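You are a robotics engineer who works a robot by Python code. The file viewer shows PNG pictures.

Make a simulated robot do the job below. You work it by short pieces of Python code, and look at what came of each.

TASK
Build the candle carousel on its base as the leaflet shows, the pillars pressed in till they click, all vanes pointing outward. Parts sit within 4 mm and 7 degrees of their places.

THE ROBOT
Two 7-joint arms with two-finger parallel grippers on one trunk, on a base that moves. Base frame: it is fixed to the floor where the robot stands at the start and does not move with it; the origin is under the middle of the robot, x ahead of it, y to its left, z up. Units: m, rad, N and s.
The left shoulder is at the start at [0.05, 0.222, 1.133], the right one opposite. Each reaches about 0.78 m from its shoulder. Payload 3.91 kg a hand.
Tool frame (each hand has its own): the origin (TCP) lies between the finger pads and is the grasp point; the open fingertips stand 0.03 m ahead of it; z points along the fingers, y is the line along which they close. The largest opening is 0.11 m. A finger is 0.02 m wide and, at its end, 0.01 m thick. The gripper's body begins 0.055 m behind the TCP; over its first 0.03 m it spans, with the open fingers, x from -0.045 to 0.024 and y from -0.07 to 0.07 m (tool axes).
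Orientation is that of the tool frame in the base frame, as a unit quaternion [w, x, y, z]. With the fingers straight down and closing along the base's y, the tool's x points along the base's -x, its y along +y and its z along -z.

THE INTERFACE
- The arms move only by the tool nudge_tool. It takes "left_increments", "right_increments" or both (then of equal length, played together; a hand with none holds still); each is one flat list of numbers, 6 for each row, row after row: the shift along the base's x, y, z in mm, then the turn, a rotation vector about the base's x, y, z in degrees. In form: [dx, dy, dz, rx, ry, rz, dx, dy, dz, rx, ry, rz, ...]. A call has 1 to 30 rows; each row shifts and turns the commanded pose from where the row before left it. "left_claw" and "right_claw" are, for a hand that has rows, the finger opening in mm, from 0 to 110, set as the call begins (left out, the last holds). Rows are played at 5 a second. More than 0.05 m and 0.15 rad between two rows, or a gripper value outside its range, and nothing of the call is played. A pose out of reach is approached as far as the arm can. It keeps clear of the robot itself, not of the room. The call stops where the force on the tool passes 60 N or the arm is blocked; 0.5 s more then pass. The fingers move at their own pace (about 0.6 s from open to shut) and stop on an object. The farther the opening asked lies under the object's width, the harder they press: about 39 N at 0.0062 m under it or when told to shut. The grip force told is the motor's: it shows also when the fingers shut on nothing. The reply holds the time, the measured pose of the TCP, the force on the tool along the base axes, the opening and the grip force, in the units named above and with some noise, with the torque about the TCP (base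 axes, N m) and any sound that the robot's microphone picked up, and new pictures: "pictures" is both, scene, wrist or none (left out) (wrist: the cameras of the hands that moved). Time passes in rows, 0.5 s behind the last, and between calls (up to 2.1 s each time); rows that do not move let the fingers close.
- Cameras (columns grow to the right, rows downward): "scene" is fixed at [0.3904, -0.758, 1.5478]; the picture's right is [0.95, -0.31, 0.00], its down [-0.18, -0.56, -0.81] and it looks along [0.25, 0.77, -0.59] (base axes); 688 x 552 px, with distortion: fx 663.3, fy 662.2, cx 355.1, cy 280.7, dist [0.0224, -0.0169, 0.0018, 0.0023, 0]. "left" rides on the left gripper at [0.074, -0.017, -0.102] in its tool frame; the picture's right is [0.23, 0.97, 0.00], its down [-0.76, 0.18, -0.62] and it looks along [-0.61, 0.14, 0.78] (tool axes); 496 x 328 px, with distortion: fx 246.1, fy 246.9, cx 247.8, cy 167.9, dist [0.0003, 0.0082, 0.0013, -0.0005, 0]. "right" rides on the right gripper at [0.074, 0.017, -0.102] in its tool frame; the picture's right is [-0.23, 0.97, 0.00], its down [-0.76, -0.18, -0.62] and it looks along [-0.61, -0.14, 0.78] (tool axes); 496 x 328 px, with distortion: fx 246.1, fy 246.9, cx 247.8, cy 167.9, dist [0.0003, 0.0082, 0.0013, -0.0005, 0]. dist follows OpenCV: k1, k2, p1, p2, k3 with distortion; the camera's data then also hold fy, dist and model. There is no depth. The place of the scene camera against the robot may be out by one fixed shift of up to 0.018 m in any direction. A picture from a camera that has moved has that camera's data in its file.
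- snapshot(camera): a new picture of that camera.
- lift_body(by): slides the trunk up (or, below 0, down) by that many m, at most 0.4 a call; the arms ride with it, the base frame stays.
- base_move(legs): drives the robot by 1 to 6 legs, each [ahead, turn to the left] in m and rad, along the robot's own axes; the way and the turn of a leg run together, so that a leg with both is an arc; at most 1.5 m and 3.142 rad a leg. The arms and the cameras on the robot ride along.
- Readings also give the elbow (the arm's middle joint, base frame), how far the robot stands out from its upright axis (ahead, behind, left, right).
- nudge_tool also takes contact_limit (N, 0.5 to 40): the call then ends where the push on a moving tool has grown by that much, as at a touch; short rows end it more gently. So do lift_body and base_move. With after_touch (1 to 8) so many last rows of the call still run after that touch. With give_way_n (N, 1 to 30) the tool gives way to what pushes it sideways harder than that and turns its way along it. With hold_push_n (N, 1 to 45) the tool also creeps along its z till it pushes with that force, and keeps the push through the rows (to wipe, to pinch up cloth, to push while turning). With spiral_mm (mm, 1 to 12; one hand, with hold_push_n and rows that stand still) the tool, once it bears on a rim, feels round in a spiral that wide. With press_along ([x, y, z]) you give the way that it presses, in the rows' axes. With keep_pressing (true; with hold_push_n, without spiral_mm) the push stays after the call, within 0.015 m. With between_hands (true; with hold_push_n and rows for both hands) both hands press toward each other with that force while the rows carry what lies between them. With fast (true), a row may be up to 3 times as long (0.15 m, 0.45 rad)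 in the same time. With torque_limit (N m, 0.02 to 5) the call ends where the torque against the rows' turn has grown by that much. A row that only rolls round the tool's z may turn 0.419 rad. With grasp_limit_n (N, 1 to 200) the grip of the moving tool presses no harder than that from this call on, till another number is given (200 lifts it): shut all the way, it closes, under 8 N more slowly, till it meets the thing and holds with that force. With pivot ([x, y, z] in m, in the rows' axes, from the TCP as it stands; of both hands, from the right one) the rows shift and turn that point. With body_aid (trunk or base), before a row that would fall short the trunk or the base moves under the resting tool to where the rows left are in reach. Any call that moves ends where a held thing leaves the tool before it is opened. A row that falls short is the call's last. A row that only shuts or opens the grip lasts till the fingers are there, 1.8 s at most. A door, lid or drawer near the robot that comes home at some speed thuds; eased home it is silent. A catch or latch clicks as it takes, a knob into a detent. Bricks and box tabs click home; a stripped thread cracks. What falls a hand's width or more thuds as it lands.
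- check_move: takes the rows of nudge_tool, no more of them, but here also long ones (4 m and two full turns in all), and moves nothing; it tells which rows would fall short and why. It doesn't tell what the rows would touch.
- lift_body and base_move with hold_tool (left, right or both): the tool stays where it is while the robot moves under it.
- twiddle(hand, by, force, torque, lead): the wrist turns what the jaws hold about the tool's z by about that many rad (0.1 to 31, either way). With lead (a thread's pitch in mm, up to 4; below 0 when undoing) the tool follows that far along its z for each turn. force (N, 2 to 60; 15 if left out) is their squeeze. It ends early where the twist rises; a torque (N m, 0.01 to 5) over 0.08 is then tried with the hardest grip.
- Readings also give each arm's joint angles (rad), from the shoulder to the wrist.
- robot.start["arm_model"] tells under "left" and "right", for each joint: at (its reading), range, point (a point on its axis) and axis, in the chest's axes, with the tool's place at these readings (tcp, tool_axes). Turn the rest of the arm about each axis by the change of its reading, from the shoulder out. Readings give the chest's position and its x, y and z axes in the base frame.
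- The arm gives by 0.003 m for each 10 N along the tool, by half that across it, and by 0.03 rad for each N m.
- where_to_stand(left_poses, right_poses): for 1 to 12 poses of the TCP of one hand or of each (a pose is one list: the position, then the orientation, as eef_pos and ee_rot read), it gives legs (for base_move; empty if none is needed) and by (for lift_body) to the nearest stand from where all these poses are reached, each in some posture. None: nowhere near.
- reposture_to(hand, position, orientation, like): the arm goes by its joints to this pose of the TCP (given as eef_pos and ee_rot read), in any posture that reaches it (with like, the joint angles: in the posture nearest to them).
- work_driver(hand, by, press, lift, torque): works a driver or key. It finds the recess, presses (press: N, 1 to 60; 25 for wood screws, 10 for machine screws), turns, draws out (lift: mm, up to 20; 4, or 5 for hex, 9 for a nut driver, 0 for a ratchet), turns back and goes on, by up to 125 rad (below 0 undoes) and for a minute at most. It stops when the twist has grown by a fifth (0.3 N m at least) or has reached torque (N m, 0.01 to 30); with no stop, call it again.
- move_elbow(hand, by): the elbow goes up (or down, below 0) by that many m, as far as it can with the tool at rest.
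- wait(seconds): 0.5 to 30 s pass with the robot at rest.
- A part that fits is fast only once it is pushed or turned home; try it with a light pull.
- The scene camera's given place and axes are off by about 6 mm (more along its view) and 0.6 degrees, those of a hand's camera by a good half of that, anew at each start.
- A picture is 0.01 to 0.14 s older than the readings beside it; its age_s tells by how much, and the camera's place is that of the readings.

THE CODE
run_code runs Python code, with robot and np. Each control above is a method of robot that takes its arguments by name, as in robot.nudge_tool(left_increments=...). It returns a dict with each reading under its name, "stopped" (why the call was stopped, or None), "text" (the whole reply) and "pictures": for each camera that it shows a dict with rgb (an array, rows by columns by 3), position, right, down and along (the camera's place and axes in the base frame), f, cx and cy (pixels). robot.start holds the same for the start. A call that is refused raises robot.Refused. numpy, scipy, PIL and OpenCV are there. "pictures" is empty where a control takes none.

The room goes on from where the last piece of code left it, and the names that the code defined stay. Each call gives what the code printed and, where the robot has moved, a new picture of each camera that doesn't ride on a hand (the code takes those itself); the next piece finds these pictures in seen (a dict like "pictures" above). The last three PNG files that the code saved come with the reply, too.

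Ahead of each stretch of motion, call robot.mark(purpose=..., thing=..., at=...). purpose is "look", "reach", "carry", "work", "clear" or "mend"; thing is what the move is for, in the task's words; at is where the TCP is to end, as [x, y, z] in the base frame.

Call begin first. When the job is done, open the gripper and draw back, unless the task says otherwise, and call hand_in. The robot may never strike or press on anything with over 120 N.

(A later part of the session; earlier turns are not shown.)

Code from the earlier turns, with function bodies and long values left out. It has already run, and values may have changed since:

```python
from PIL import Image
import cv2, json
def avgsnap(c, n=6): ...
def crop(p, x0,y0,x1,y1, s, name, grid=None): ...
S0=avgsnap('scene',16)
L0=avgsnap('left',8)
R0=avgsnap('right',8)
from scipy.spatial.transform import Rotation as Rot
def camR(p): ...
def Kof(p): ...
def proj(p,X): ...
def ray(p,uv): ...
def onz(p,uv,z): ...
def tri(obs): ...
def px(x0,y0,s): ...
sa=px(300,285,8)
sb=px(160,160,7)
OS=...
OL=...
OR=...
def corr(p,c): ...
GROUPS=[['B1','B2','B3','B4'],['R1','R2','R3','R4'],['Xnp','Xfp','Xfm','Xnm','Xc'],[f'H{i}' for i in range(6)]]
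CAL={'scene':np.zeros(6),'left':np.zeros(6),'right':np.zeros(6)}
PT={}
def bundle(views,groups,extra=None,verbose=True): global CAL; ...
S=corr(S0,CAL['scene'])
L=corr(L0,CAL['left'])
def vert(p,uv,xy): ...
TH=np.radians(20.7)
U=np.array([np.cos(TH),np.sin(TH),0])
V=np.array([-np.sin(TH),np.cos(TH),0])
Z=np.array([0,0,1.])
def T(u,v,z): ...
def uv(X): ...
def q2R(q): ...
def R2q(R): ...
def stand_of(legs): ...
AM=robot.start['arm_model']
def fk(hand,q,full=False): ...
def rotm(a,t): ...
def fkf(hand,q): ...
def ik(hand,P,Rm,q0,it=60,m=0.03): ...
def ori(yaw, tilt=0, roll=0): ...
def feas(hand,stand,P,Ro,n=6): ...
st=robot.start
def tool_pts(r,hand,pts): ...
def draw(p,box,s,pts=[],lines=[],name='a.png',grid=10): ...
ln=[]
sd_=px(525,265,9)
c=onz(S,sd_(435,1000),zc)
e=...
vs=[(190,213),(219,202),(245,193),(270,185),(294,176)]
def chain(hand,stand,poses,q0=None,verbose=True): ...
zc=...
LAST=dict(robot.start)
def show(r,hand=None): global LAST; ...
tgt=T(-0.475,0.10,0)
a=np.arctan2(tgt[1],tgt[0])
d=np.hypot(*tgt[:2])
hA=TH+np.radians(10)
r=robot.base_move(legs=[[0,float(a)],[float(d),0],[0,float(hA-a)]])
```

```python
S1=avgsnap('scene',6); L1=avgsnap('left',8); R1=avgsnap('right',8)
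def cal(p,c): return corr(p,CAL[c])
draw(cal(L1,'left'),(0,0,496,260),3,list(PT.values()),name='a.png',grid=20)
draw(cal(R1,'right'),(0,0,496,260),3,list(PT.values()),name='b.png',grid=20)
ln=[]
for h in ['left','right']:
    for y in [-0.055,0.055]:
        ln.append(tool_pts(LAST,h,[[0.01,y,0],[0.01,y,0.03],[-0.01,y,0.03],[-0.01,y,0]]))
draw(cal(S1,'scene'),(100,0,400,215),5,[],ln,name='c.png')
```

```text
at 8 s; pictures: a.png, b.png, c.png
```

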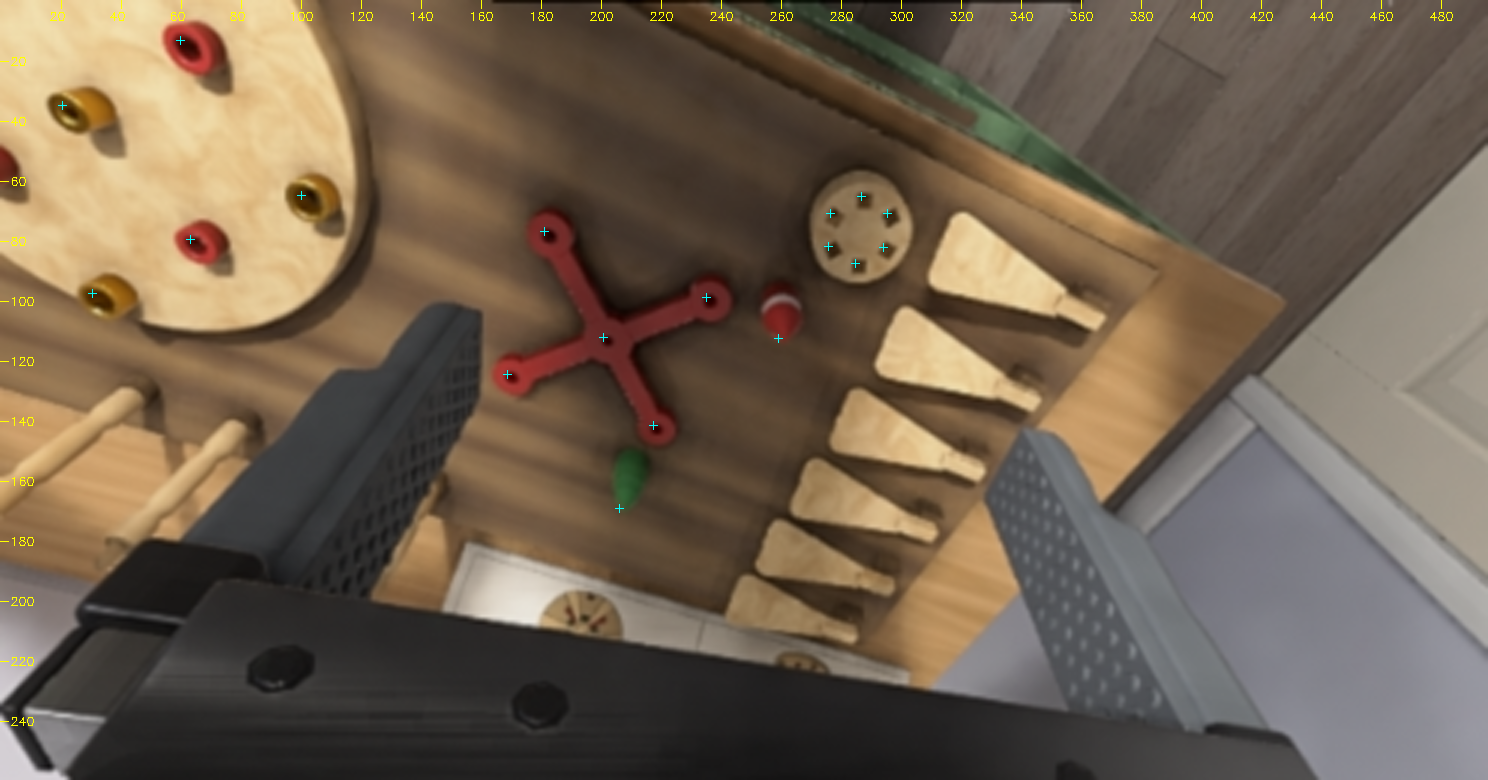

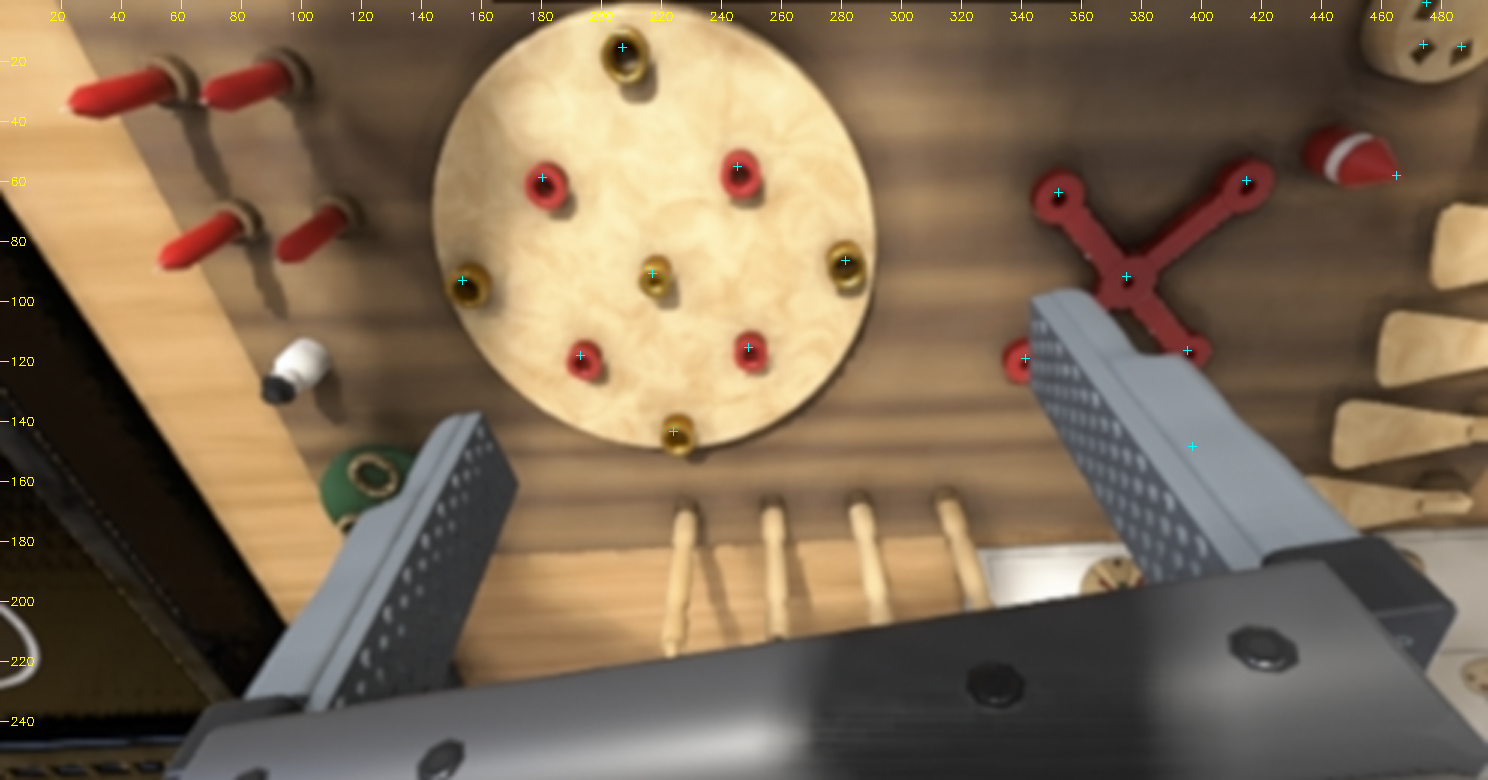

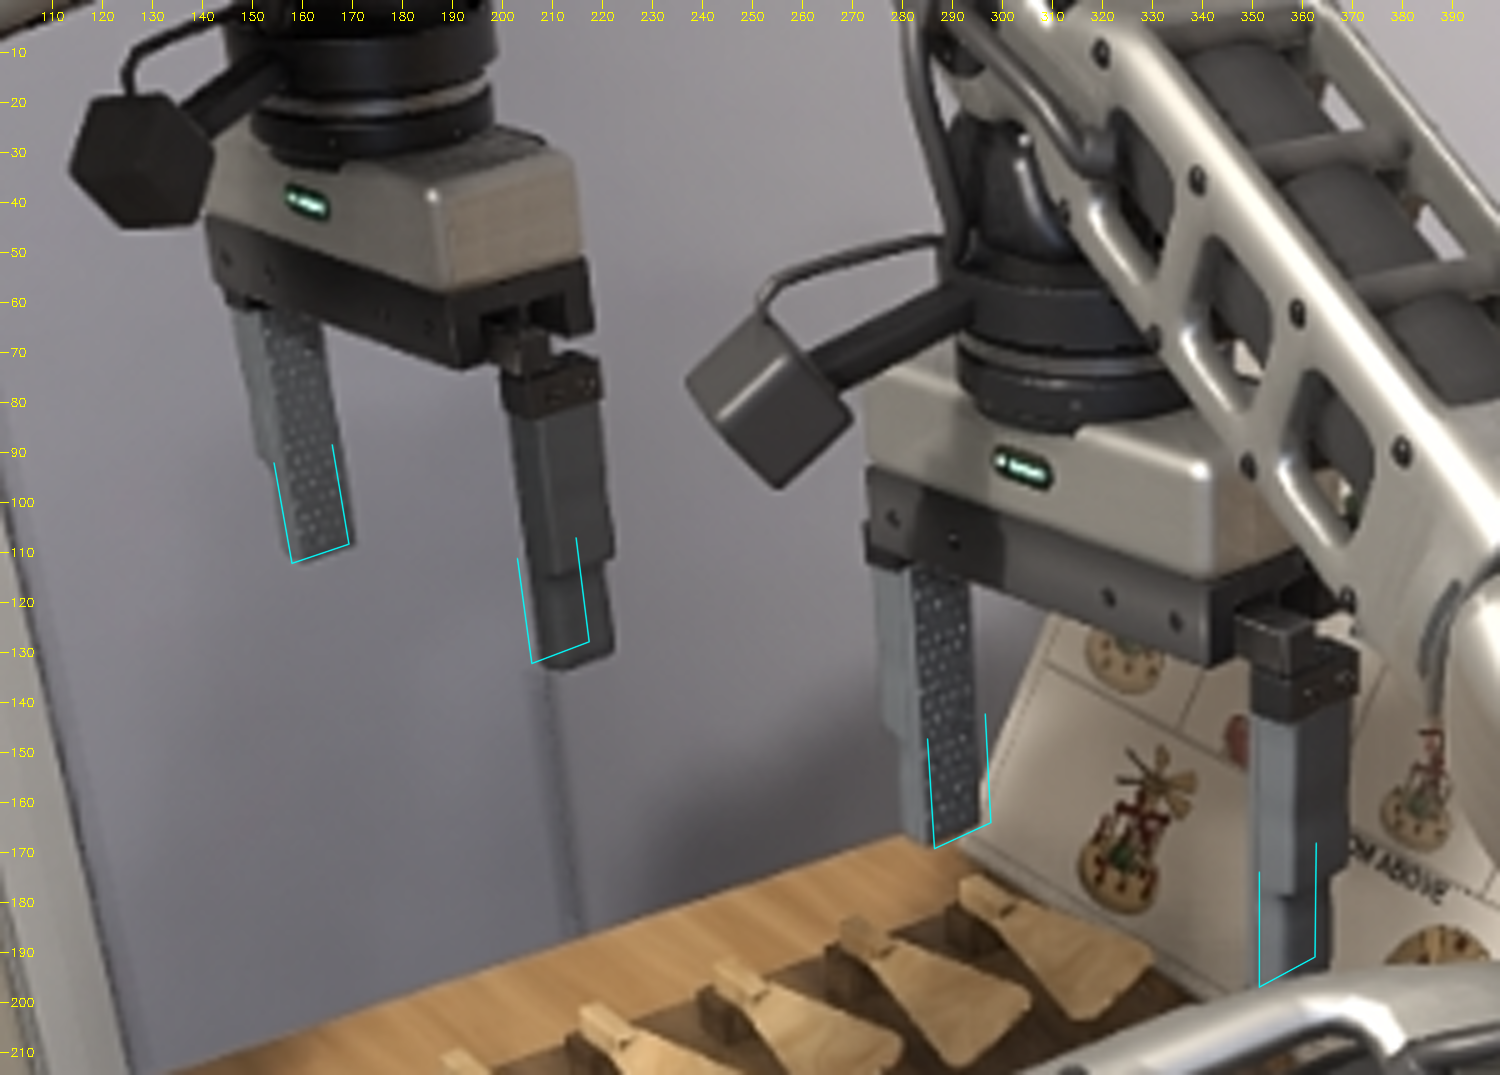

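```python
from scipy import ndimage as ndi
def rect(p,X,half=0.016,res=0.0002):
    n=int(half/res); g=np.arange(-n,n+1)*res
    P=np.array(X)+g[None,:,None]*(-V)+g[:,None,None]*(-U)      # picture: up = +u, left = +v
    q=proj(p,P.reshape(-1,3)).reshape(2*n+1,2*n+1,2).astype(np.float32)
    return cv2.remap(p['rgb'].astype(np.float32),q[...,0],q[...,1],cv2.INTER_CUBIC,borderMode=cv2.BORDER_REPLICATE),P
def hole(p,X,r,search=0.005):
    res=0.0002; im,P=rect(p,X,search+r*2+0.002,res); g=im[...,0]; n=g.shape[0]//2
    k=int(r*1.7/res)+1; yy,xx=np.mgrid[-k:k+1,-k:k+1]*res; rr=np.hypot(xx,yy)
    ker=(rr<r)/(rr<r).sum()-((rr>r*1.1)&(rr<r*1.7))/((rr>r*1.1)&(rr<r*1.7)).sum()
    c=cv2.filter2D(np.sqrt(np.clip(g,1,None)),-1,ker.astype(np.float32)); m=int(search/res)
    sub=c[n-m:n+m+1,n-m:n+m+1]; i,j=np.unravel_index(sub.argmin(),sub.shape)
    return proj(p,P[n-m+i,n-m+j]),float(-sub.min())
RAD={**{f'R{i}':0.0045 for i in range(1,5)},**{k:0.0037 for k in ['Xnp','Xfp','Xfm','Xnm']},'Xc':0.0033,**{f'H{i}':0.004 for i in range(6)}}
def tiles(items,name,half=12,s=8,cols=7):
    T_=[]
    for lab,p,c,marks in items:
        n=2*half*s; g=(np.arange(n)-n/2+0.5)/s
        im=cv2.remap(p['rgb'].astype(np.float32),(c[0]+g[None,:]+0*g[:,None]).astype(np.float32),(c[1]+g[:,None]+0*g[None,:]).astype(np.float32),cv2.INTER_CUBIC)
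        im=np.clip(im,0,255).astype(np.uint8).copy()
        for m,col in zip(marks,[(0,255,255),(0,255,0),(255,255,0)]):
            a=(np.array(m)-c)*s+n/2-0.5; cv2.drawMarker(im,(int(round(a[0])),int(round(a[1]))),col,cv2.MARKER_CROSS,11,1)
        cv2.putText(im,lab,(2,14),0,0.5,(255,255,0),1); im[-1]=255; im[:,-1]=255; T_.append(im)
    while len(T_)%cols: T_.append(np.zeros_like(T_[0]))
    Image.fromarray(np.vstack([np.hstack(T_[i:i+cols]) for i in range(0,len(T_),cols)])).save(name)
def autoobs(p,c,keys,search=0.005):
    q=cal(p,c); o={}; it=[]
    for k in keys:
        a=proj(q,PT[k])
        if not(4<a[0]<p['rgb'].shape[1]-5 and 4<a[1]<p['rgb'].shape[0]-5): continue
        b,sc_=hole(q,PT[k],RAD[k],search); o[k]=b; it.append((f'{k} {sc_:.1f}',p,b,[b]))
    return o,it
OL1,i1=autoobs(L1,'left',['R1','R2','Xnp','Xfp','Xfm','Xnm','Xc']+[f'H{i}' for i in range(6)])
OR1,i2=autoobs(R1,'right',['R1','R2','R3','R4','Xnp','Xnm','Xc','H3','H4'])
OS_,i3=autoobs(S0,'scene',list(RAD),0.002)
print({k:np.round(OS_[k]-OS[k],2) for k in OS_})
i4=[]
for k in ['B1','B2','B3','B4','C']:
    a=proj(cal(R1,'right'),PT[k]); a=np.round(a); i4.append((f'{k} {a}',R1,a,[a]))
for k in ['B1','B2','C']:
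    a=proj(cal(L1,'left'),PT[k]); a=np.round(a); i4.append((f'{k} {a}',L1,a,[a]))
tiles(i1+i2,'a.png'); tiles(i4,'b.png',half=12,s=14,cols=4)
```

```text
{'R1': array([-0.31,  0.33]), 'R2': array([-0.09,  0.56]), 'R3': array([-0.5 ,  0.41]), 'R4': array([-0.38,  0.32]), 'Xnp': array([-0.1 , -0.05]), 'Xfp': array([-0.2 , -0.11]), 'Xfm': array([-0.09,  0.14]), 'Xnm': array([ 0.1 , -0.18]), 'Xc': array([-0.04,  0.01]), 'H0': array([0.24, 0.03]), 'H1': array([-0.22,  0.03]), 'H2': array([-0.21,  0.28]), 'H3': array([-0.13,  0.04]), 'H4': array([-0.1 , -0.02]), 'H5': array([-0.06,  0.06])}
at 8 s; pictures: a.png, b.png
```

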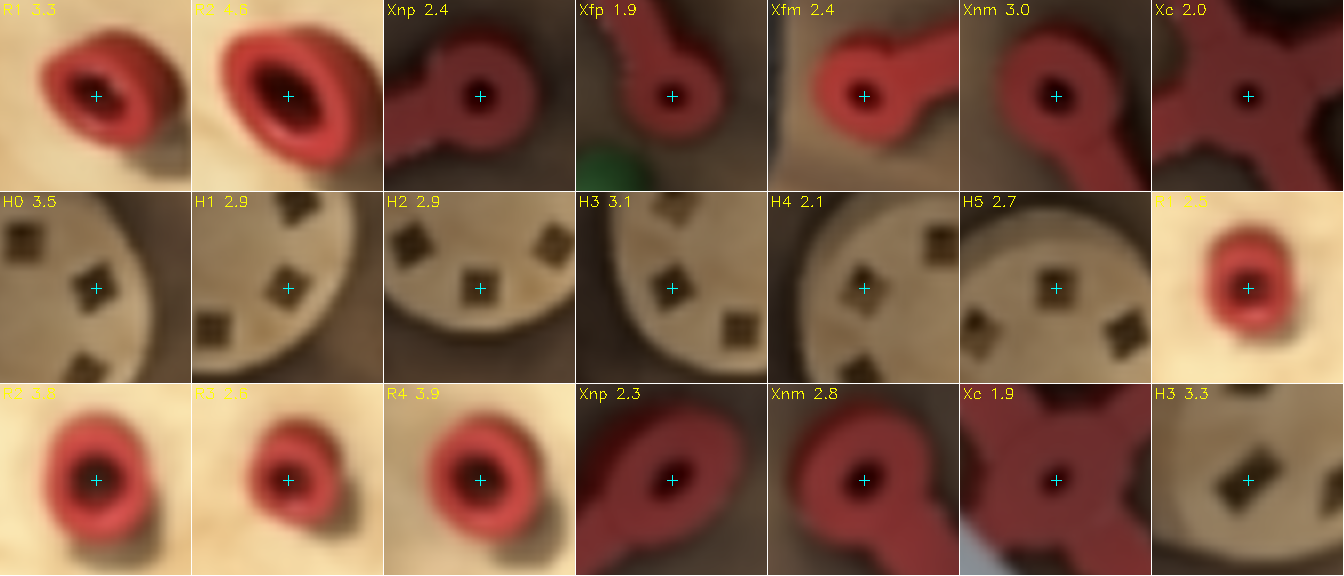

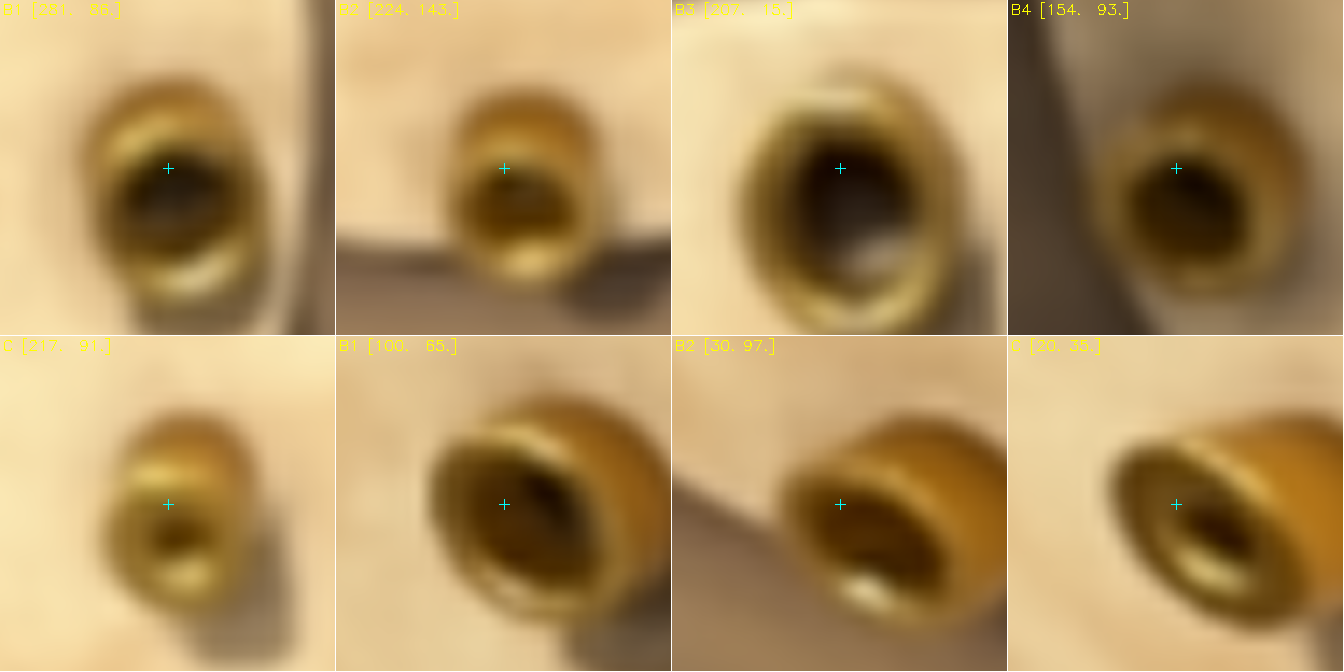

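```python
def tl(c,X,Y,s=14,half=12): # click in a tile grid -> pixel
    n=2*half*s; return np.array(c,float)+(np.array([X%n,Y%n])+0.5-n/2)/s
OR1.update({'B1':tl((281,86),177,209),'B2':tl((224,143),518,214),'B3':tl((207,16),848,213),'B4':tl((154,93),1188,208),'C':tl((217,91),173,542)})
OL1.update({'B1':tl((100,65),521,527),'B2':tl((30,97),871,544),'C':tl((20,35),1209,536)})
OR1.pop('H4',None)
OS.update({k:OS_[k] for k in OS_ if k[0]!='R'})
for k in ['R1','R2','R3','R4']: OS[k]=(OS[k]+OS_[k])/2
VIEWS=[('scene',S0,OS),('left',L0,OL),('right',R0,OR),('left',L1,OL1),('right',R1,OR1)]
def extra(P,C):
    r=[]
    for g,c in [(['R1','R2','R3','R4'],'C'),(['B1','B2','B3','B4'],'C')]:
        m=np.mean([P[k] for k in g],0); r+=list((m-P[c])[:2]/0.0002)
    return r
sd=bundle(VIEWS,GROUPS,extra)
def rep(keys=None):
    for k in (keys or PT): print(k,np.round(uv(PT[k])*1000,1),np.round(sd[k]*1000,1))
rep()
S=cal(S0,'scene')
ln=[]
for h in ['left','right']:
    for y in [-0.055,0.055]:
        ln.append(tool_pts(LAST,h,[[0.01,y,0],[0.01,y,0.03],[-0.01,y,0.03],[-0.01,y,0]]))
draw(cal(S1,'scene'),(140,70,380,205),6,[],ln,name='c.png')
draw(cal(L1,'left'),(100,80,400,240),5,[],ln[:2],name='a.png')
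draw(cal(R1,'right'),(100,80,400,240),5,[],ln[2:],name='b.png')
```

```text
0 scene rms 0.10 {}
1 left rms 0.08 {}
2 right rms 0.19 {}
3 left rms 0.14 {}
4 right rms 0.14 {}
scene [  8.7954   8.6618 -15.0736] [ 0.4391 -0.1759 -0.3515] sd [4.3 4.1 6. ] [0.17 0.2  0.17]
left [ 0.0422 -3.6913 -1.2714] [ 0.0247 -0.1368 -0.2507] sd [1.5 1.8 1.8] [0.15 0.18 0.17]
right [ 1.7986 -1.6816 -2.7006] [-0.1512  0.0018 -0.0524] sd [2.  1.9 1.9] [0.18 0.17 0.16]
B1 [  1.9 106.  901.4] [2.1 1.8 3.2]
B2 [109.3  -0.2 901.4] [2.9 2.3 3.2]
B3 [-103.4   -0.8  901.4] [2.  2.4 3.2]
B4 [   2.9 -107.   901.4] [2.7 2.9 3.2]
C [  2.6  -0.5 905.3] [2.4 2.3 3.2]
H0 [-112.5  399.6  887.4] [1.2 1.1 3.5]
H1 [-95.7 407.1 887.4] [1.2 1.2 3.5]
H2 [-81.1 396.5 887.4] [1.3 1.2 3.5]
H3 [-83.1 378.2 887.4] [1.3 1.1 3.5]
H4 [-100.1  370.6  887.4] [1.3 1.1 3.5]
H5 [-114.7  381.5  887.4] [1.2 1.1 3.5]
R1 [ 52.8  50.3 898.7] [2.5 2.1 3.2]
R2 [-48.6  49.9 898.7] [2.  2.1 3.2]
R3 [ 53.4 -51.2 898.7] [2.8 2.6 3.2]
R4 [-48.1 -51.4 898.6] [2.3 2.6 3.2]
Xc [ 29.7 276.4 874.9] [1.9 1.3 3.4]
Xfm [ 80.7 225.9 874.8] [2.3 1.5 3.4]
Xfp [ 79.9 327.2 874.9] [2.  1.4 3.4]
Xnm [-20.7 225.5 874.9] [1.8 1.4 3.4]
Xnp [-21.6 326.8 874.9] [1.6 1.2 3.4]
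santa [-34.3 367.9 921.6] [1.5 1.3 3.3]
tree [122.  322.8 920.9] [2.4 1.7 3.4]
at 8 s; pictures: c.png, a.png, b.png
```

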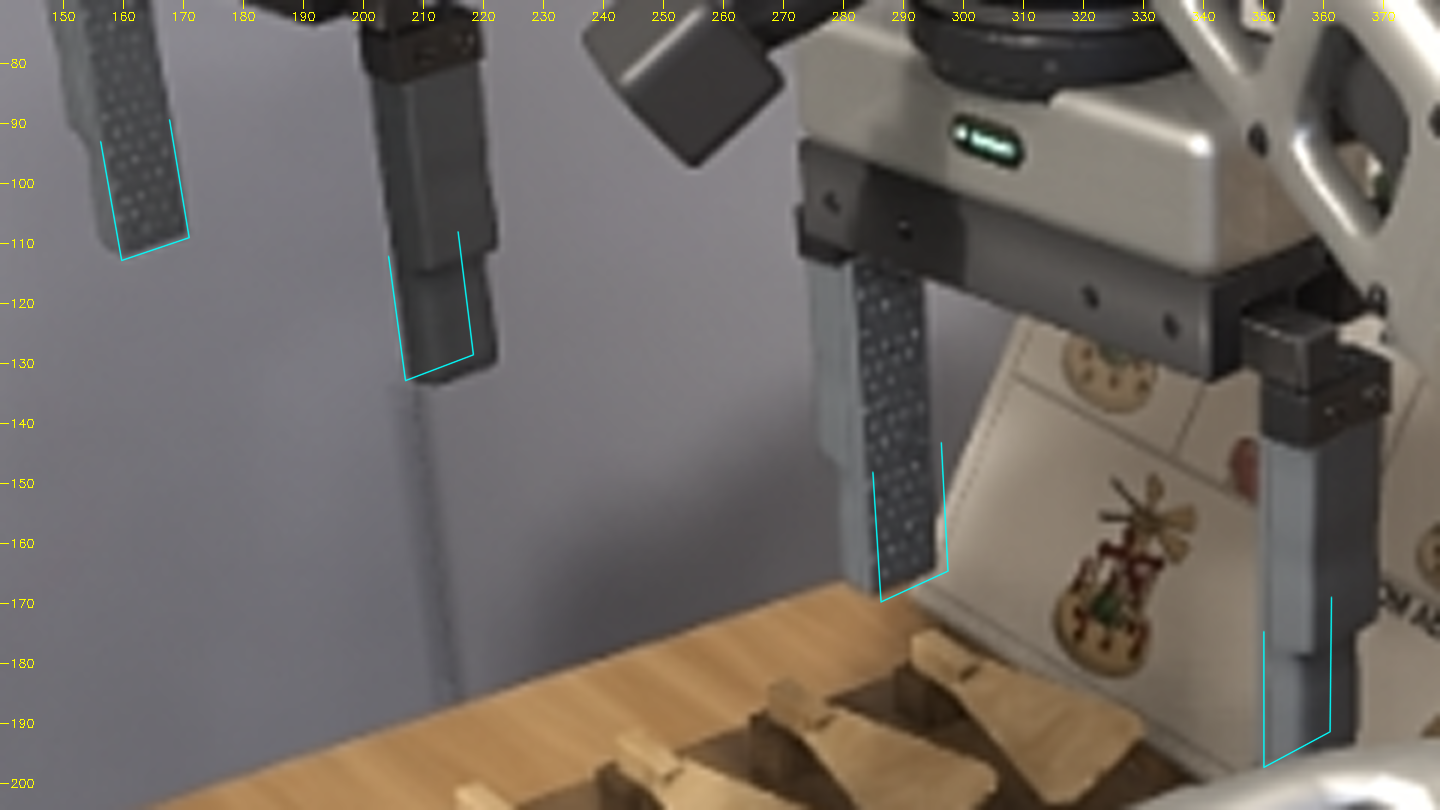

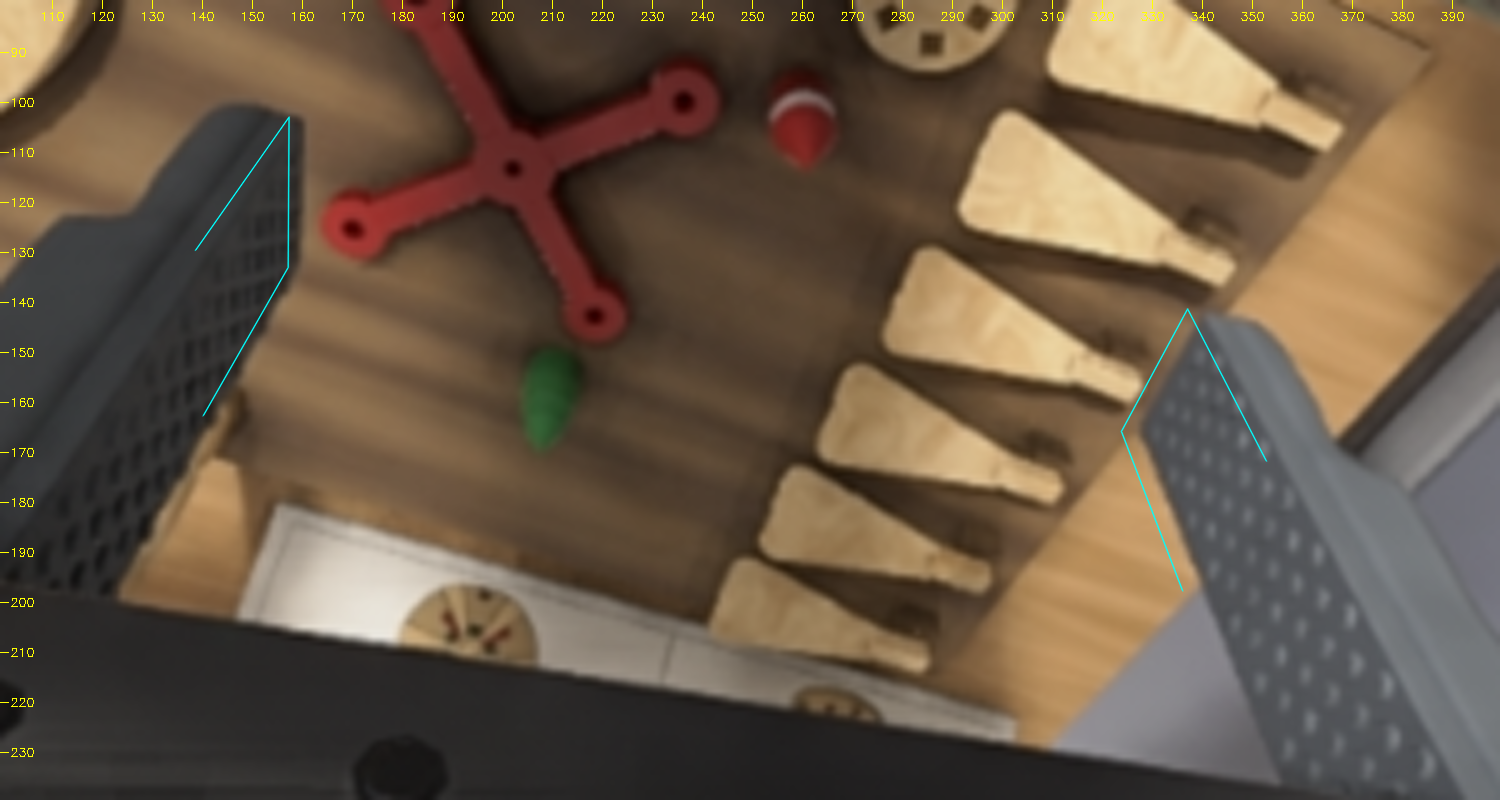

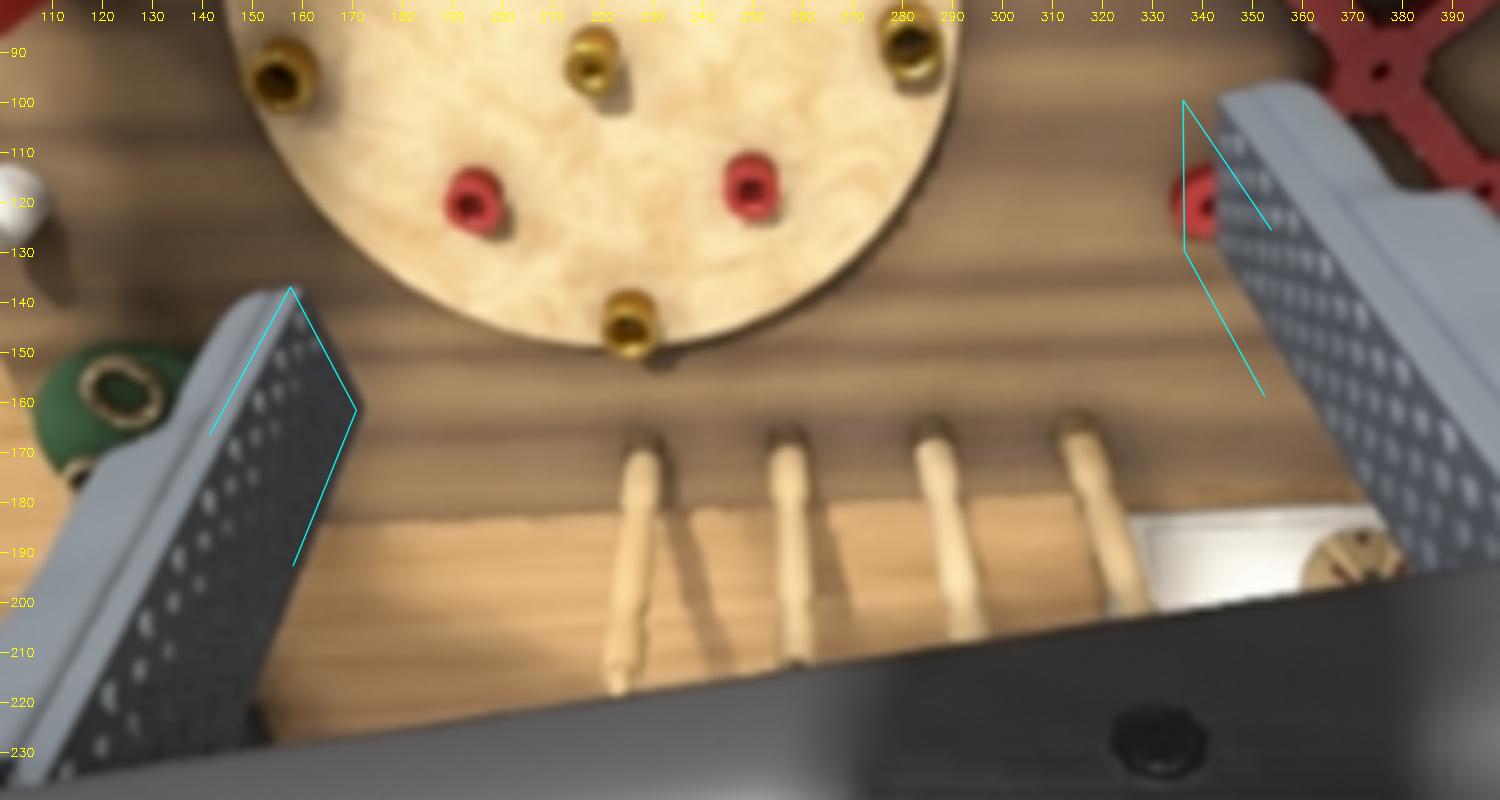

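```python
fa=px(100,80,5); fs=px(140,70,6)
hw=0.0095
rA=dict(LAST)
FING=[]
for h,p,cl in [('left',L1,[(303,118),(302,262),(1207,312),(1140,420)]),('right',R1,[(300,288),(364,404),(1217,100),(1218,248)])]:
    # nominal mount in the tool frame
    sg=-1 if h=='left' else 1
    Rt=q2R(rA[h+'_ee_rot']); 
    for c,q in zip(cl,[[hw,-.055,.03],[-hw,-.055,.03],[hw,.055,.03],[-hw,.055,.03]]):
        FING.append((h,p,tool_pts(rA,h,q),fa(*c),0.8))
for h,c,q in [('left',(120,254),[hw,.055,.03]),('left',(186,238),[-hw,.055,.03]),('left',(404,378),[hw,-.055,.03]),('right',(874,595),[hw,.055,.03]),('right',(943,567),[-hw,.055,.03])]:
    FING.append(('scene',S1,tool_pts(rA,h,q),fs(*c),0.8))
def extra(P,C):
    r=[]
    for g,c in [(['R1','R2','R3','R4'],'C'),(['B1','B2','B3','B4'],'C')]:
        m=np.mean([P[k] for k in g],0); r+=list((m-P[c])[:2]/0.0002)
    for c,p,X,o,s in FING: r+=list((proj(corr(p,C[c]),X)-o)/s)
    return r
sd=bundle(VIEWS,GROUPS,extra); rep(['C','R1','R2','R3','R4','B1','B2','Xc','santa','tree'])
for c,p,X,o,s in FING: print(c,np.round(proj(cal(p,c),X)-o,1))
# mount as given with the pictures
for h,p in [('left',L1),('right',R1)]:
    Rt=q2R(rA[h+'_ee_rot']); print(Rt.inv().apply(p['position']-np.array(rA[h+'_eef_pos'])))
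```

```text
0 scene rms 0.12 {}
1 left rms 0.09 {}
2 right rms 0.19 {}
3 left rms 0.14 {}
4 right rms 0.16 {}
scene [  9.8281   9.5042 -19.3107] [ 0.3773 -0.1085 -0.4066] sd [2.5 2.2 3.3] [0.14 0.16 0.12]
left [-2.4152 -3.3435 -0.3905] [ 0.1087  0.0067 -0.2528] sd [0.5 0.4 0.5] [0.12 0.13 0.11]
right [-1.1635 -1.8971  0.0037] [-0.1837  0.1797 -0.0802] sd [0.5 0.5 0.6] [0.15 0.14 0.1 ]
C [  4.3  -2.5 902.8] [1.1 0.8 1.3]
R1 [ 54.6  48.5 896.1] [1.2 0.8 1.3]
R2 [-47.1  47.9 896.2] [1.  0.7 1.2]
R3 [ 55.4 -53.2 896.1] [1.4 1.  1.3]
R4 [-46.5 -53.6 896. ] [1.1 0.9 1.2]
B1 [  3.5 104.3 898.8] [1.  0.7 1.2]
B2 [111.4  -2.  898.8] [1.5 0.9 1.2]
Xc [ 31.2 275.3 872.2] [1.1 0.9 1.5]
santa [-33.2 367.  919.2] [1.  1.1 1.5]
tree [124.1 322.1 918.4] [1.5 1.3 1.6]
left [ 0.2 -0.1]
left [-0.  -0.1]
left [-0.6 -0.4]
left [-0.1  1.5]
right [ 0.7 -0. ]
right [0.4 0.6]
right [-0.7 -0.2]
right [-1.2 -0.6]
scene [-0.1  0.1]
scene [-0.4 -0.9]
scene [-0.3 -0.6]
scene [0.2 0. ]
scene [-0.7 -0.1]
[ 0.0746 -0.017  -0.1027]
[ 0.0744  0.0168 -0.1024]
at 8 s; pictures: none, as the robot has not moved
```

```python
S=cal(S0,'scene')
X,e=tri([(S,sd_(306,1068)),(cal(R1,'right'),fa(122,391))]); print('ring',uv(X),e)
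zc=X[2]-0.005
SH=onz(S,sd_(435,1000),zc); print('shaft foot',uv(SH),'sleeve',vert(S,sd_(535,615),SH),'top',vert(S,sd_(674,98),SH))
def smooth_rows(p0,R0_,wps,v=0.04,w=0.135,blend=0.25,acc=2.0,n=None):
    Ps=[np.array(p0,float)];Rs=[R0_]
    for P,R_ in wps: Ps.append(np.array(P,float)); Rs.append(Rs[-1] if R_ is None else R_)
    cost=[max(np.linalg.norm(Ps[i+1]-Ps[i])/v,(Rs[i+1]*Rs[i].inv()).magnitude()/w,1e-3) for i in range(len(wps))]
    s=np.r_[0,np.cumsum(cost)]; tot=s[-1]
    def at(t):
        i=min(max(np.searchsorted(s,t)-1,0),len(cost)-1); f=(t-s[i])/cost[i]
        return Ps[i]+f*(Ps[i+1]-Ps[i]),(Rot.from_rotvec((Rs[i+1]*Rs[i].inv()).as_rotvec()*f)*Rs[i])
    def sm(t):
        for i in range(1,len(cost)):
            b=min(blend*4,0.45*cost[i-1],0.45*cost[i])
            if abs(t-s[i])<b:
                f=(t-s[i]+b)/(2*b); a=at(s[i]-b+f*b); c=at(s[i]+f*b)
                return a[0]+f*(c[0]-a[0]),Rot.from_rotvec((c[1]*a[1].inv()).as_rotvec()*f)*a[1]
        return at(t)
    N=n or int(np.ceil(tot+min(acc,tot*0.6)-1e-6)); N=max(N,1)
    a=min(acc,N/2.); tt=(np.arange(N)+0.5); vel=np.minimum(1,np.minimum(tt,N-tt)/a); ts=np.cumsum(vel)/vel.sum()*tot
    rows=[];pp,rr=Ps[0],Rs[0]
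    for t in ts:
        P,R_=sm(min(t,tot)); rows.append(np.r_[(P-pp)*1000,np.degrees((R_*rr.inv()).as_rotvec())]); pp,rr=P,R_
    return np.array(rows)
def pose(hand,r=None):
    r=r or LAST; return np.array(r[hand+'_eef_pos']),q2R(r[hand+'_ee_rot'])
def flat(rows): return [round(float(x),3) for x in np.ravel(rows)]
def chk(hand,wps,**k):
    rows=smooth_rows(*pose(hand),wps,**k); r=robot.check_move(**{hand+'_increments':flat(rows[:30])}); print(len(rows),'rows:',r['text']); return rows
def go(hand,wps,claw=None,v=0.04,w=0.135,blend=0.25,still=0,quiet=False,**kw):
    rows=smooth_rows(*pose(hand),wps,v=v,w=w,blend=blend)
    if still: rows=np.r_[rows,np.zeros((still,6))]
    for i in range(0,len(rows),30):
        a={hand+'_increments':flat(rows[i:i+30])}
        if claw is not None: a[hand+'_claw']=claw
        r=getattr(robot,'nudge_tool')(**a,**kw)
        if r['stopped']: break
    show(r,hand)
    P,R_=pose(hand); Rt=[x[1] for x in wps if x[1] is not None]
    print('  off mm',np.round((uv(P)-uv(wps[-1][0]))*1000,1),'deg',np.round(np.degrees((R_*Rt[-1].inv()).as_rotvec()),2) if Rt else '')
    return r
def mark(p,t,X): robot.mark(purpose=p,thing=t,at=[round(float(x),4) for x in X])
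su,sv,_=uv(SH)
Rsh=ori(0,10,180)
wp=[(T(0.06,-0.09,1.17),ori(5,5,90)),(T(su-0.012,sv,1.115),Rsh)]
rows=chk('right',wp)
```

```text
ring [ 0.1342 -0.2119  0.8921] [array([ 0.2, -0.2]), array([ 0. , -0.2])]
shaft foot [ 0.167  -0.2124  0.8871] sleeve (np.float64(0.9667193828127566), np.float64(0.0004830700635573253)) top (np.float64(1.062375736539166), np.float64(0.0005596651068902206))
27 rows: every row is in reach
at 8 s; pictures: scene
```

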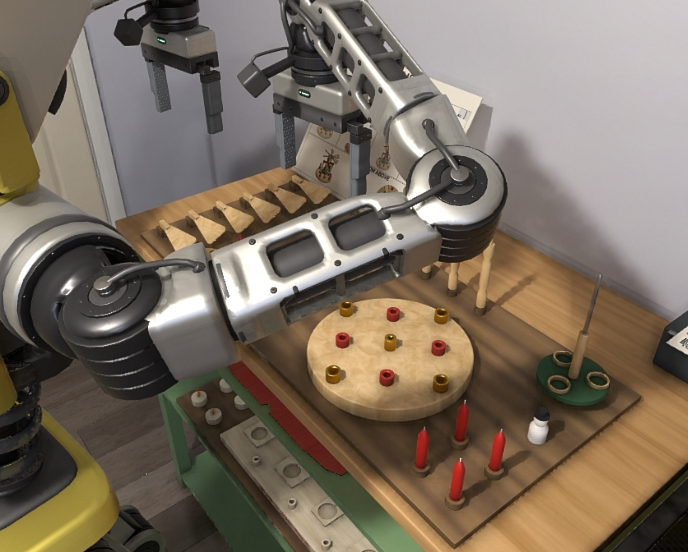

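```python
mark('reach','shaft with plate',T(su,sv,1.025))
r=go('right',wp,claw=36)
R2=avgsnap('right',6); rR2=dict(LAST)
draw(cal(R2,'right'),(0,0,496,260),3,list(PT.values())+[SH,SH*[1,1,0]+Z*1.0624,SH*[1,1,0]+Z*0.9667],name='a.png',grid=20)
```

```text
t 13.7 stopped: None
  right uvz [ 0.1536 -0.2123  1.1163] F [-0.4, -0.2, 0.2] T [-0.03, -0.02, -0.02] w 0.0357 gf 0.0 q [1.883, 0.873, -1.735, 1.033, -1.497, 1.576, 0.326]
  >> ["right joints allow a turn about the tool's z of: [2.618, -3.316]"]
  off mm [-1.4  0.1  1.3] deg [-0.21  0.05  0.1 ]
at 14 s; pictures: scene, a.png
```

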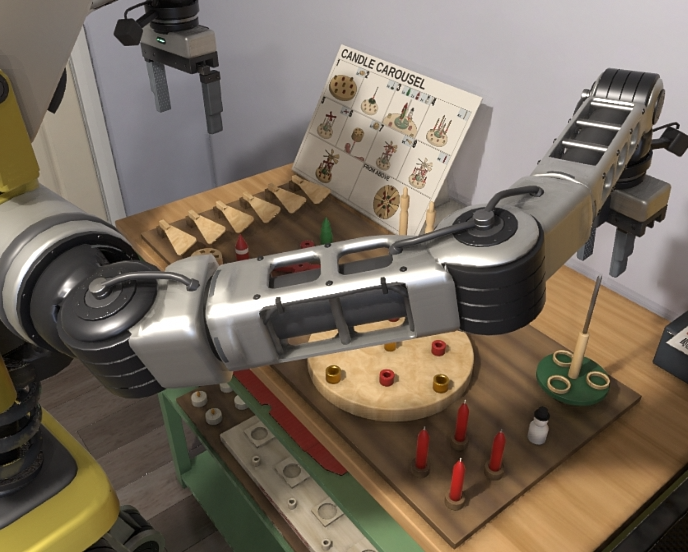

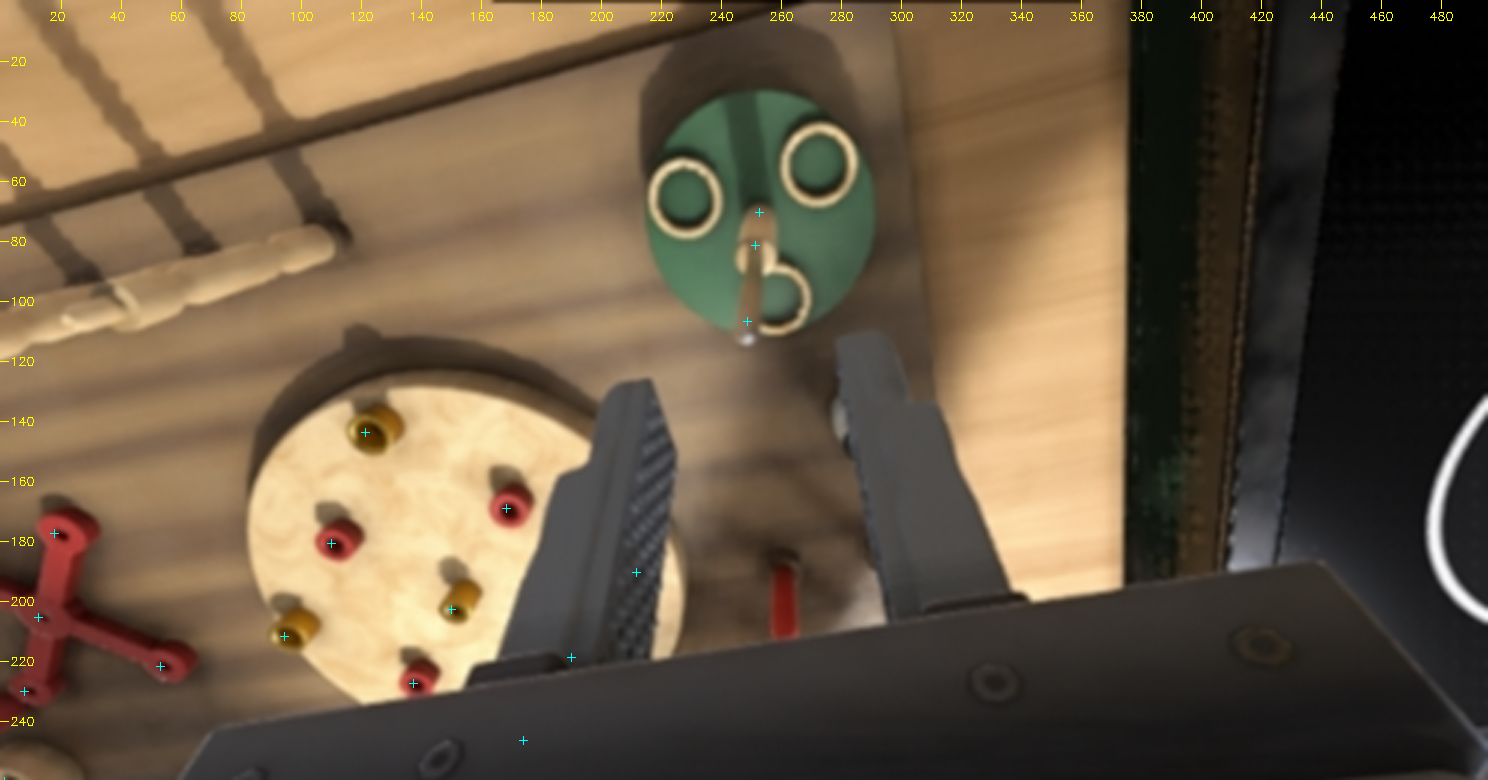

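```python
OR2,i1=autoobs(R2,'right',['R1','R2','R3','Xfp','Xfm','Xc','Xnp'])
i4=[]
for k in ['B1','B2','C']:
    a=np.round(proj(cal(R2,'right'),PT[k])); i4.append((f'{k} {a}',R2,a,[a]))
i4.append(('top',R2,np.array([249.,112]),[]))
tiles(i1,'a.png'); tiles(i4,'b.png',half=12,s=14,cols=4)
def ringfit(p,X,r=0.0138,search=0.006):
    res=0.0002; im,P=rect(p,X,search+r+0.006,res); g=im[...,0]-0.6*im[...,1]; n=g.shape[0]//2
    k=int((r+0.004)/res)+1; yy,xx=np.mgrid[-k:k+1,-k:k+1]*res; rr=np.hypot(xx,yy)
    ker=np.exp(-((rr-r)/0.0012)**2); ker/=ker.sum()
    c=cv2.filter2D(im[...,0],-1,ker.astype(np.float32)); m=int(search/res)
    sub=c[n-m:n+m+1,n-m:n+m+1]; i,j=np.unravel_index(sub.argmax(),sub.shape)
    return proj(p,P[n-m+i,n-m+j]),float(sub.max())
for az,k in [(60,'G1'),(180,'G2'),(-60,'G3')]:
    PT[k]=SH+0.033*(np.cos(np.radians(az))*U+np.sin(np.radians(az))*V)+0.005*Z
    print(k,[round(ringfit(cal(R2,'right'),PT[k],r)[1]) for r in [0.012,0.0125,0.013,0.0135,0.014,0.0145,0.015]])
crop(R2,205,20,305,125,10,'c.png',10)
```

```text
G1 [135, 156, 176, 189, 193, 186, 171]
G2 [139, 147, 154, 159, 160, 159, 155]
G3 [133, 153, 174, 188, 192, 185, 169]
at 14 s; pictures: a.png, b.png, c.png
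```

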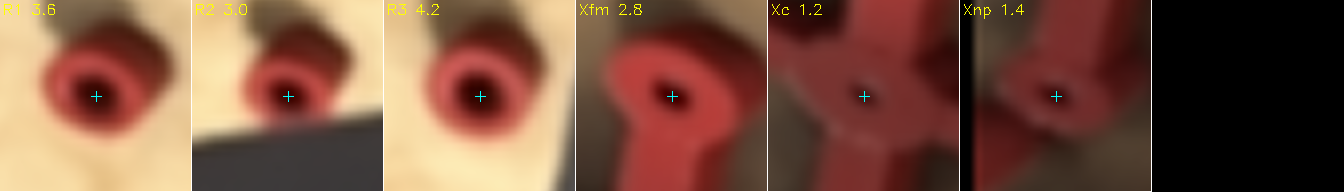

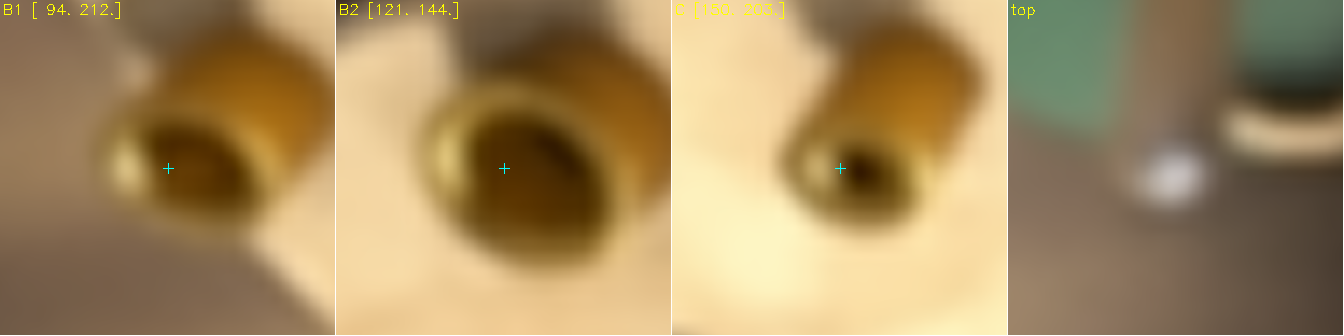

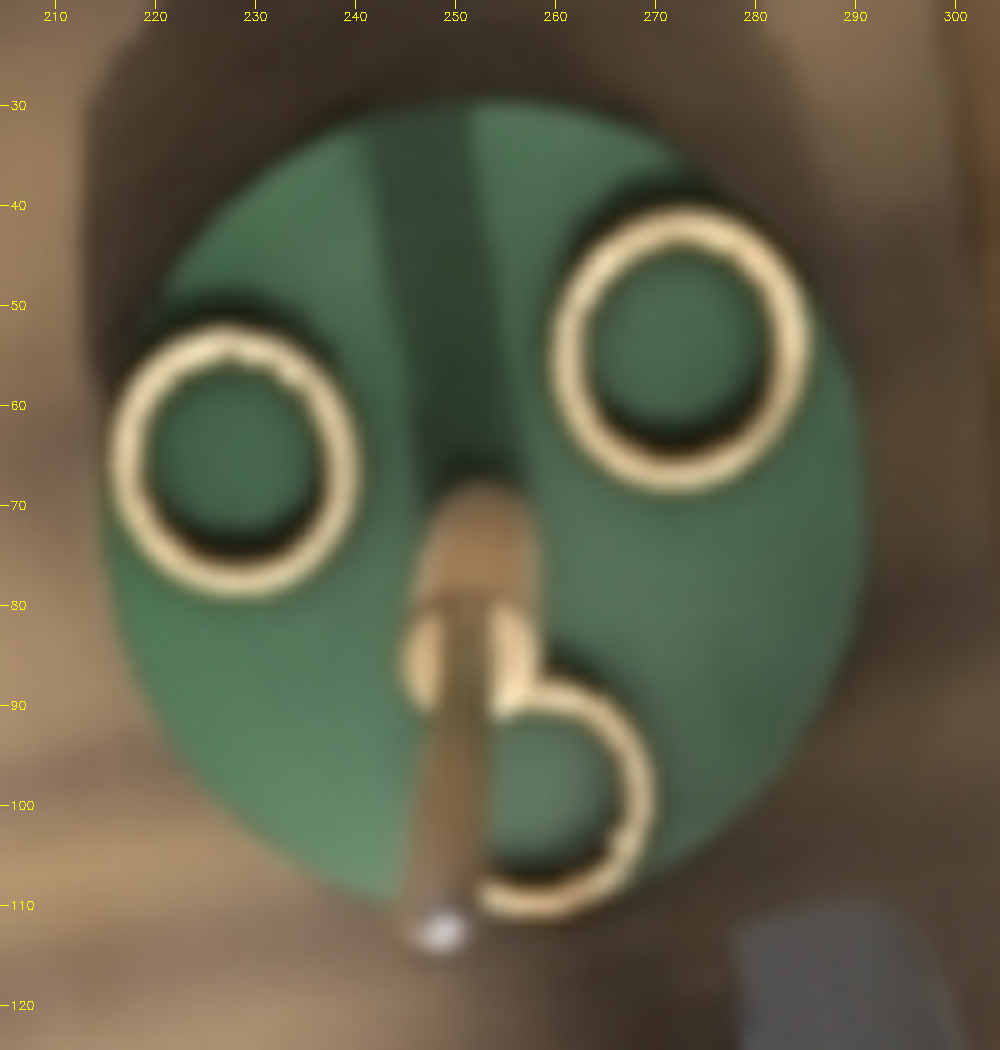

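```python
OR2.update({'B1':tl((94,212),182,168),'B2':tl((121,144),524,178),'C':tl((150,203),851,175),'ST':tl((249,112),1165,172)})
for k in ['G1','G2','G3']:
    OR2[k]=ringfit(cal(R2,'right'),PT[k],0.014)[0]
OS['G1']=sd_(345,828); OS['G2']=sd_(306,1066); OS['G3']=sd_(658,1028); OS['ST']=sd_(676,90); OR1['G2']=fa(122,391)
OS['SL']=sd_(535,618); OR2['SL']=np.array([251.4,85.5])
VIEWS.append(('right',R2,OR2)); GROUPS.append(['G1','G2','G3'])
sd=bundle(VIEWS,GROUPS,extra); rep(['C','R1','R2','R3','R4','B1','B2','Xc','santa','tree','G1','G2','G3','ST','SL'])
print(uv(np.mean([PT[k] for k in ['G1','G2','G3']],0)))
S=cal(S0,'scene')
print('santa foot',vert(S,sb(578,700),PT['santa']),'tree foot',vert(S,sb(1163,578),PT['tree']))
print('base top',vert(S,sa(720,500),PT['C']),vert(S,sa(692,770),PT['R4']))
print('plate top',vert(S,sd_(435,1000),PT['SL']))
```

```text
0 scene rms 0.12 {}
1 left rms 0.10 {}
2 right rms 0.20 {}
3 left rms 0.13 {}
4 right rms 0.15 {}
5 right rms 0.14 {}
scene [  9.0743   8.2384 -17.1016] [ 0.3125 -0.1025 -0.3649] sd [1.9 1.7 1.1] [0.1  0.11 0.07]
left [-2.0699 -3.1404 -0.3595] [ 0.1823 -0.1161 -0.2448] sd [0.4 0.4 0.5] [0.11 0.11 0.09]
right [-0.5165 -1.7832 -0.7531] [-0.1635  0.0144 -0.1033] sd [0.4 0.4 0.5] [0.1  0.06 0.08]
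C [  3.1  -2.6 904. ] [0.4 0.3 0.7]
R1 [ 53.2  48.2 897.3] [0.5 0.4 0.7]
R2 [-48.2  47.7 897.3] [0.4 0.4 0.7]
R3 [ 53.9 -53.5 897.3] [0.5 0.4 0.7]
R4 [-47.6 -53.6 897.3] [0.5 0.4 0.7]
B1 [  2.5 104.  900. ] [0.5 0.4 0.7]
B2 [109.9  -2.3 900. ] [0.5 0.4 0.7]
Xc [ 30.3 274.5 872.9] [0.6 0.6 0.8]
santa [-33.8 366.1 919.8] [0.7 0.9 1. ]
tree [122.8 321.  918.9] [0.9 1.  1.1]
G1 [ 180.1 -182.3  894.6] [0.5 0.6 0.9]
G2 [ 130.9 -211.7  894.6] [0.5 0.5 0.9]
G3 [ 180.6 -240.1  894.6] [0.6 0.6 0.9]
ST [ 164.1 -211.7 1064.9] [0.5 0.5 0.7]
SL [ 163.7 -211.7  968. ] [0.5 0.5 0.9]
[ 0.1639 -0.2114  0.8946]
santa foot (np.float64(0.8629024195851008), np.float64(0.0022934563452922216)) tree foot (np.float64(0.8616673437085635), np.float64(0.0007013972871421264))
base top (np.float64(0.884505311972959), np.float64(7.704999808020495e-05)) (np.float64(0.8843656708537445), np.float64(6.548879217119677e-05))
plate top (np.float64(0.8891542243580501), np.float64(0.0007709194019726911))
at 14 s; pictures: none, as the robot has not moved
```

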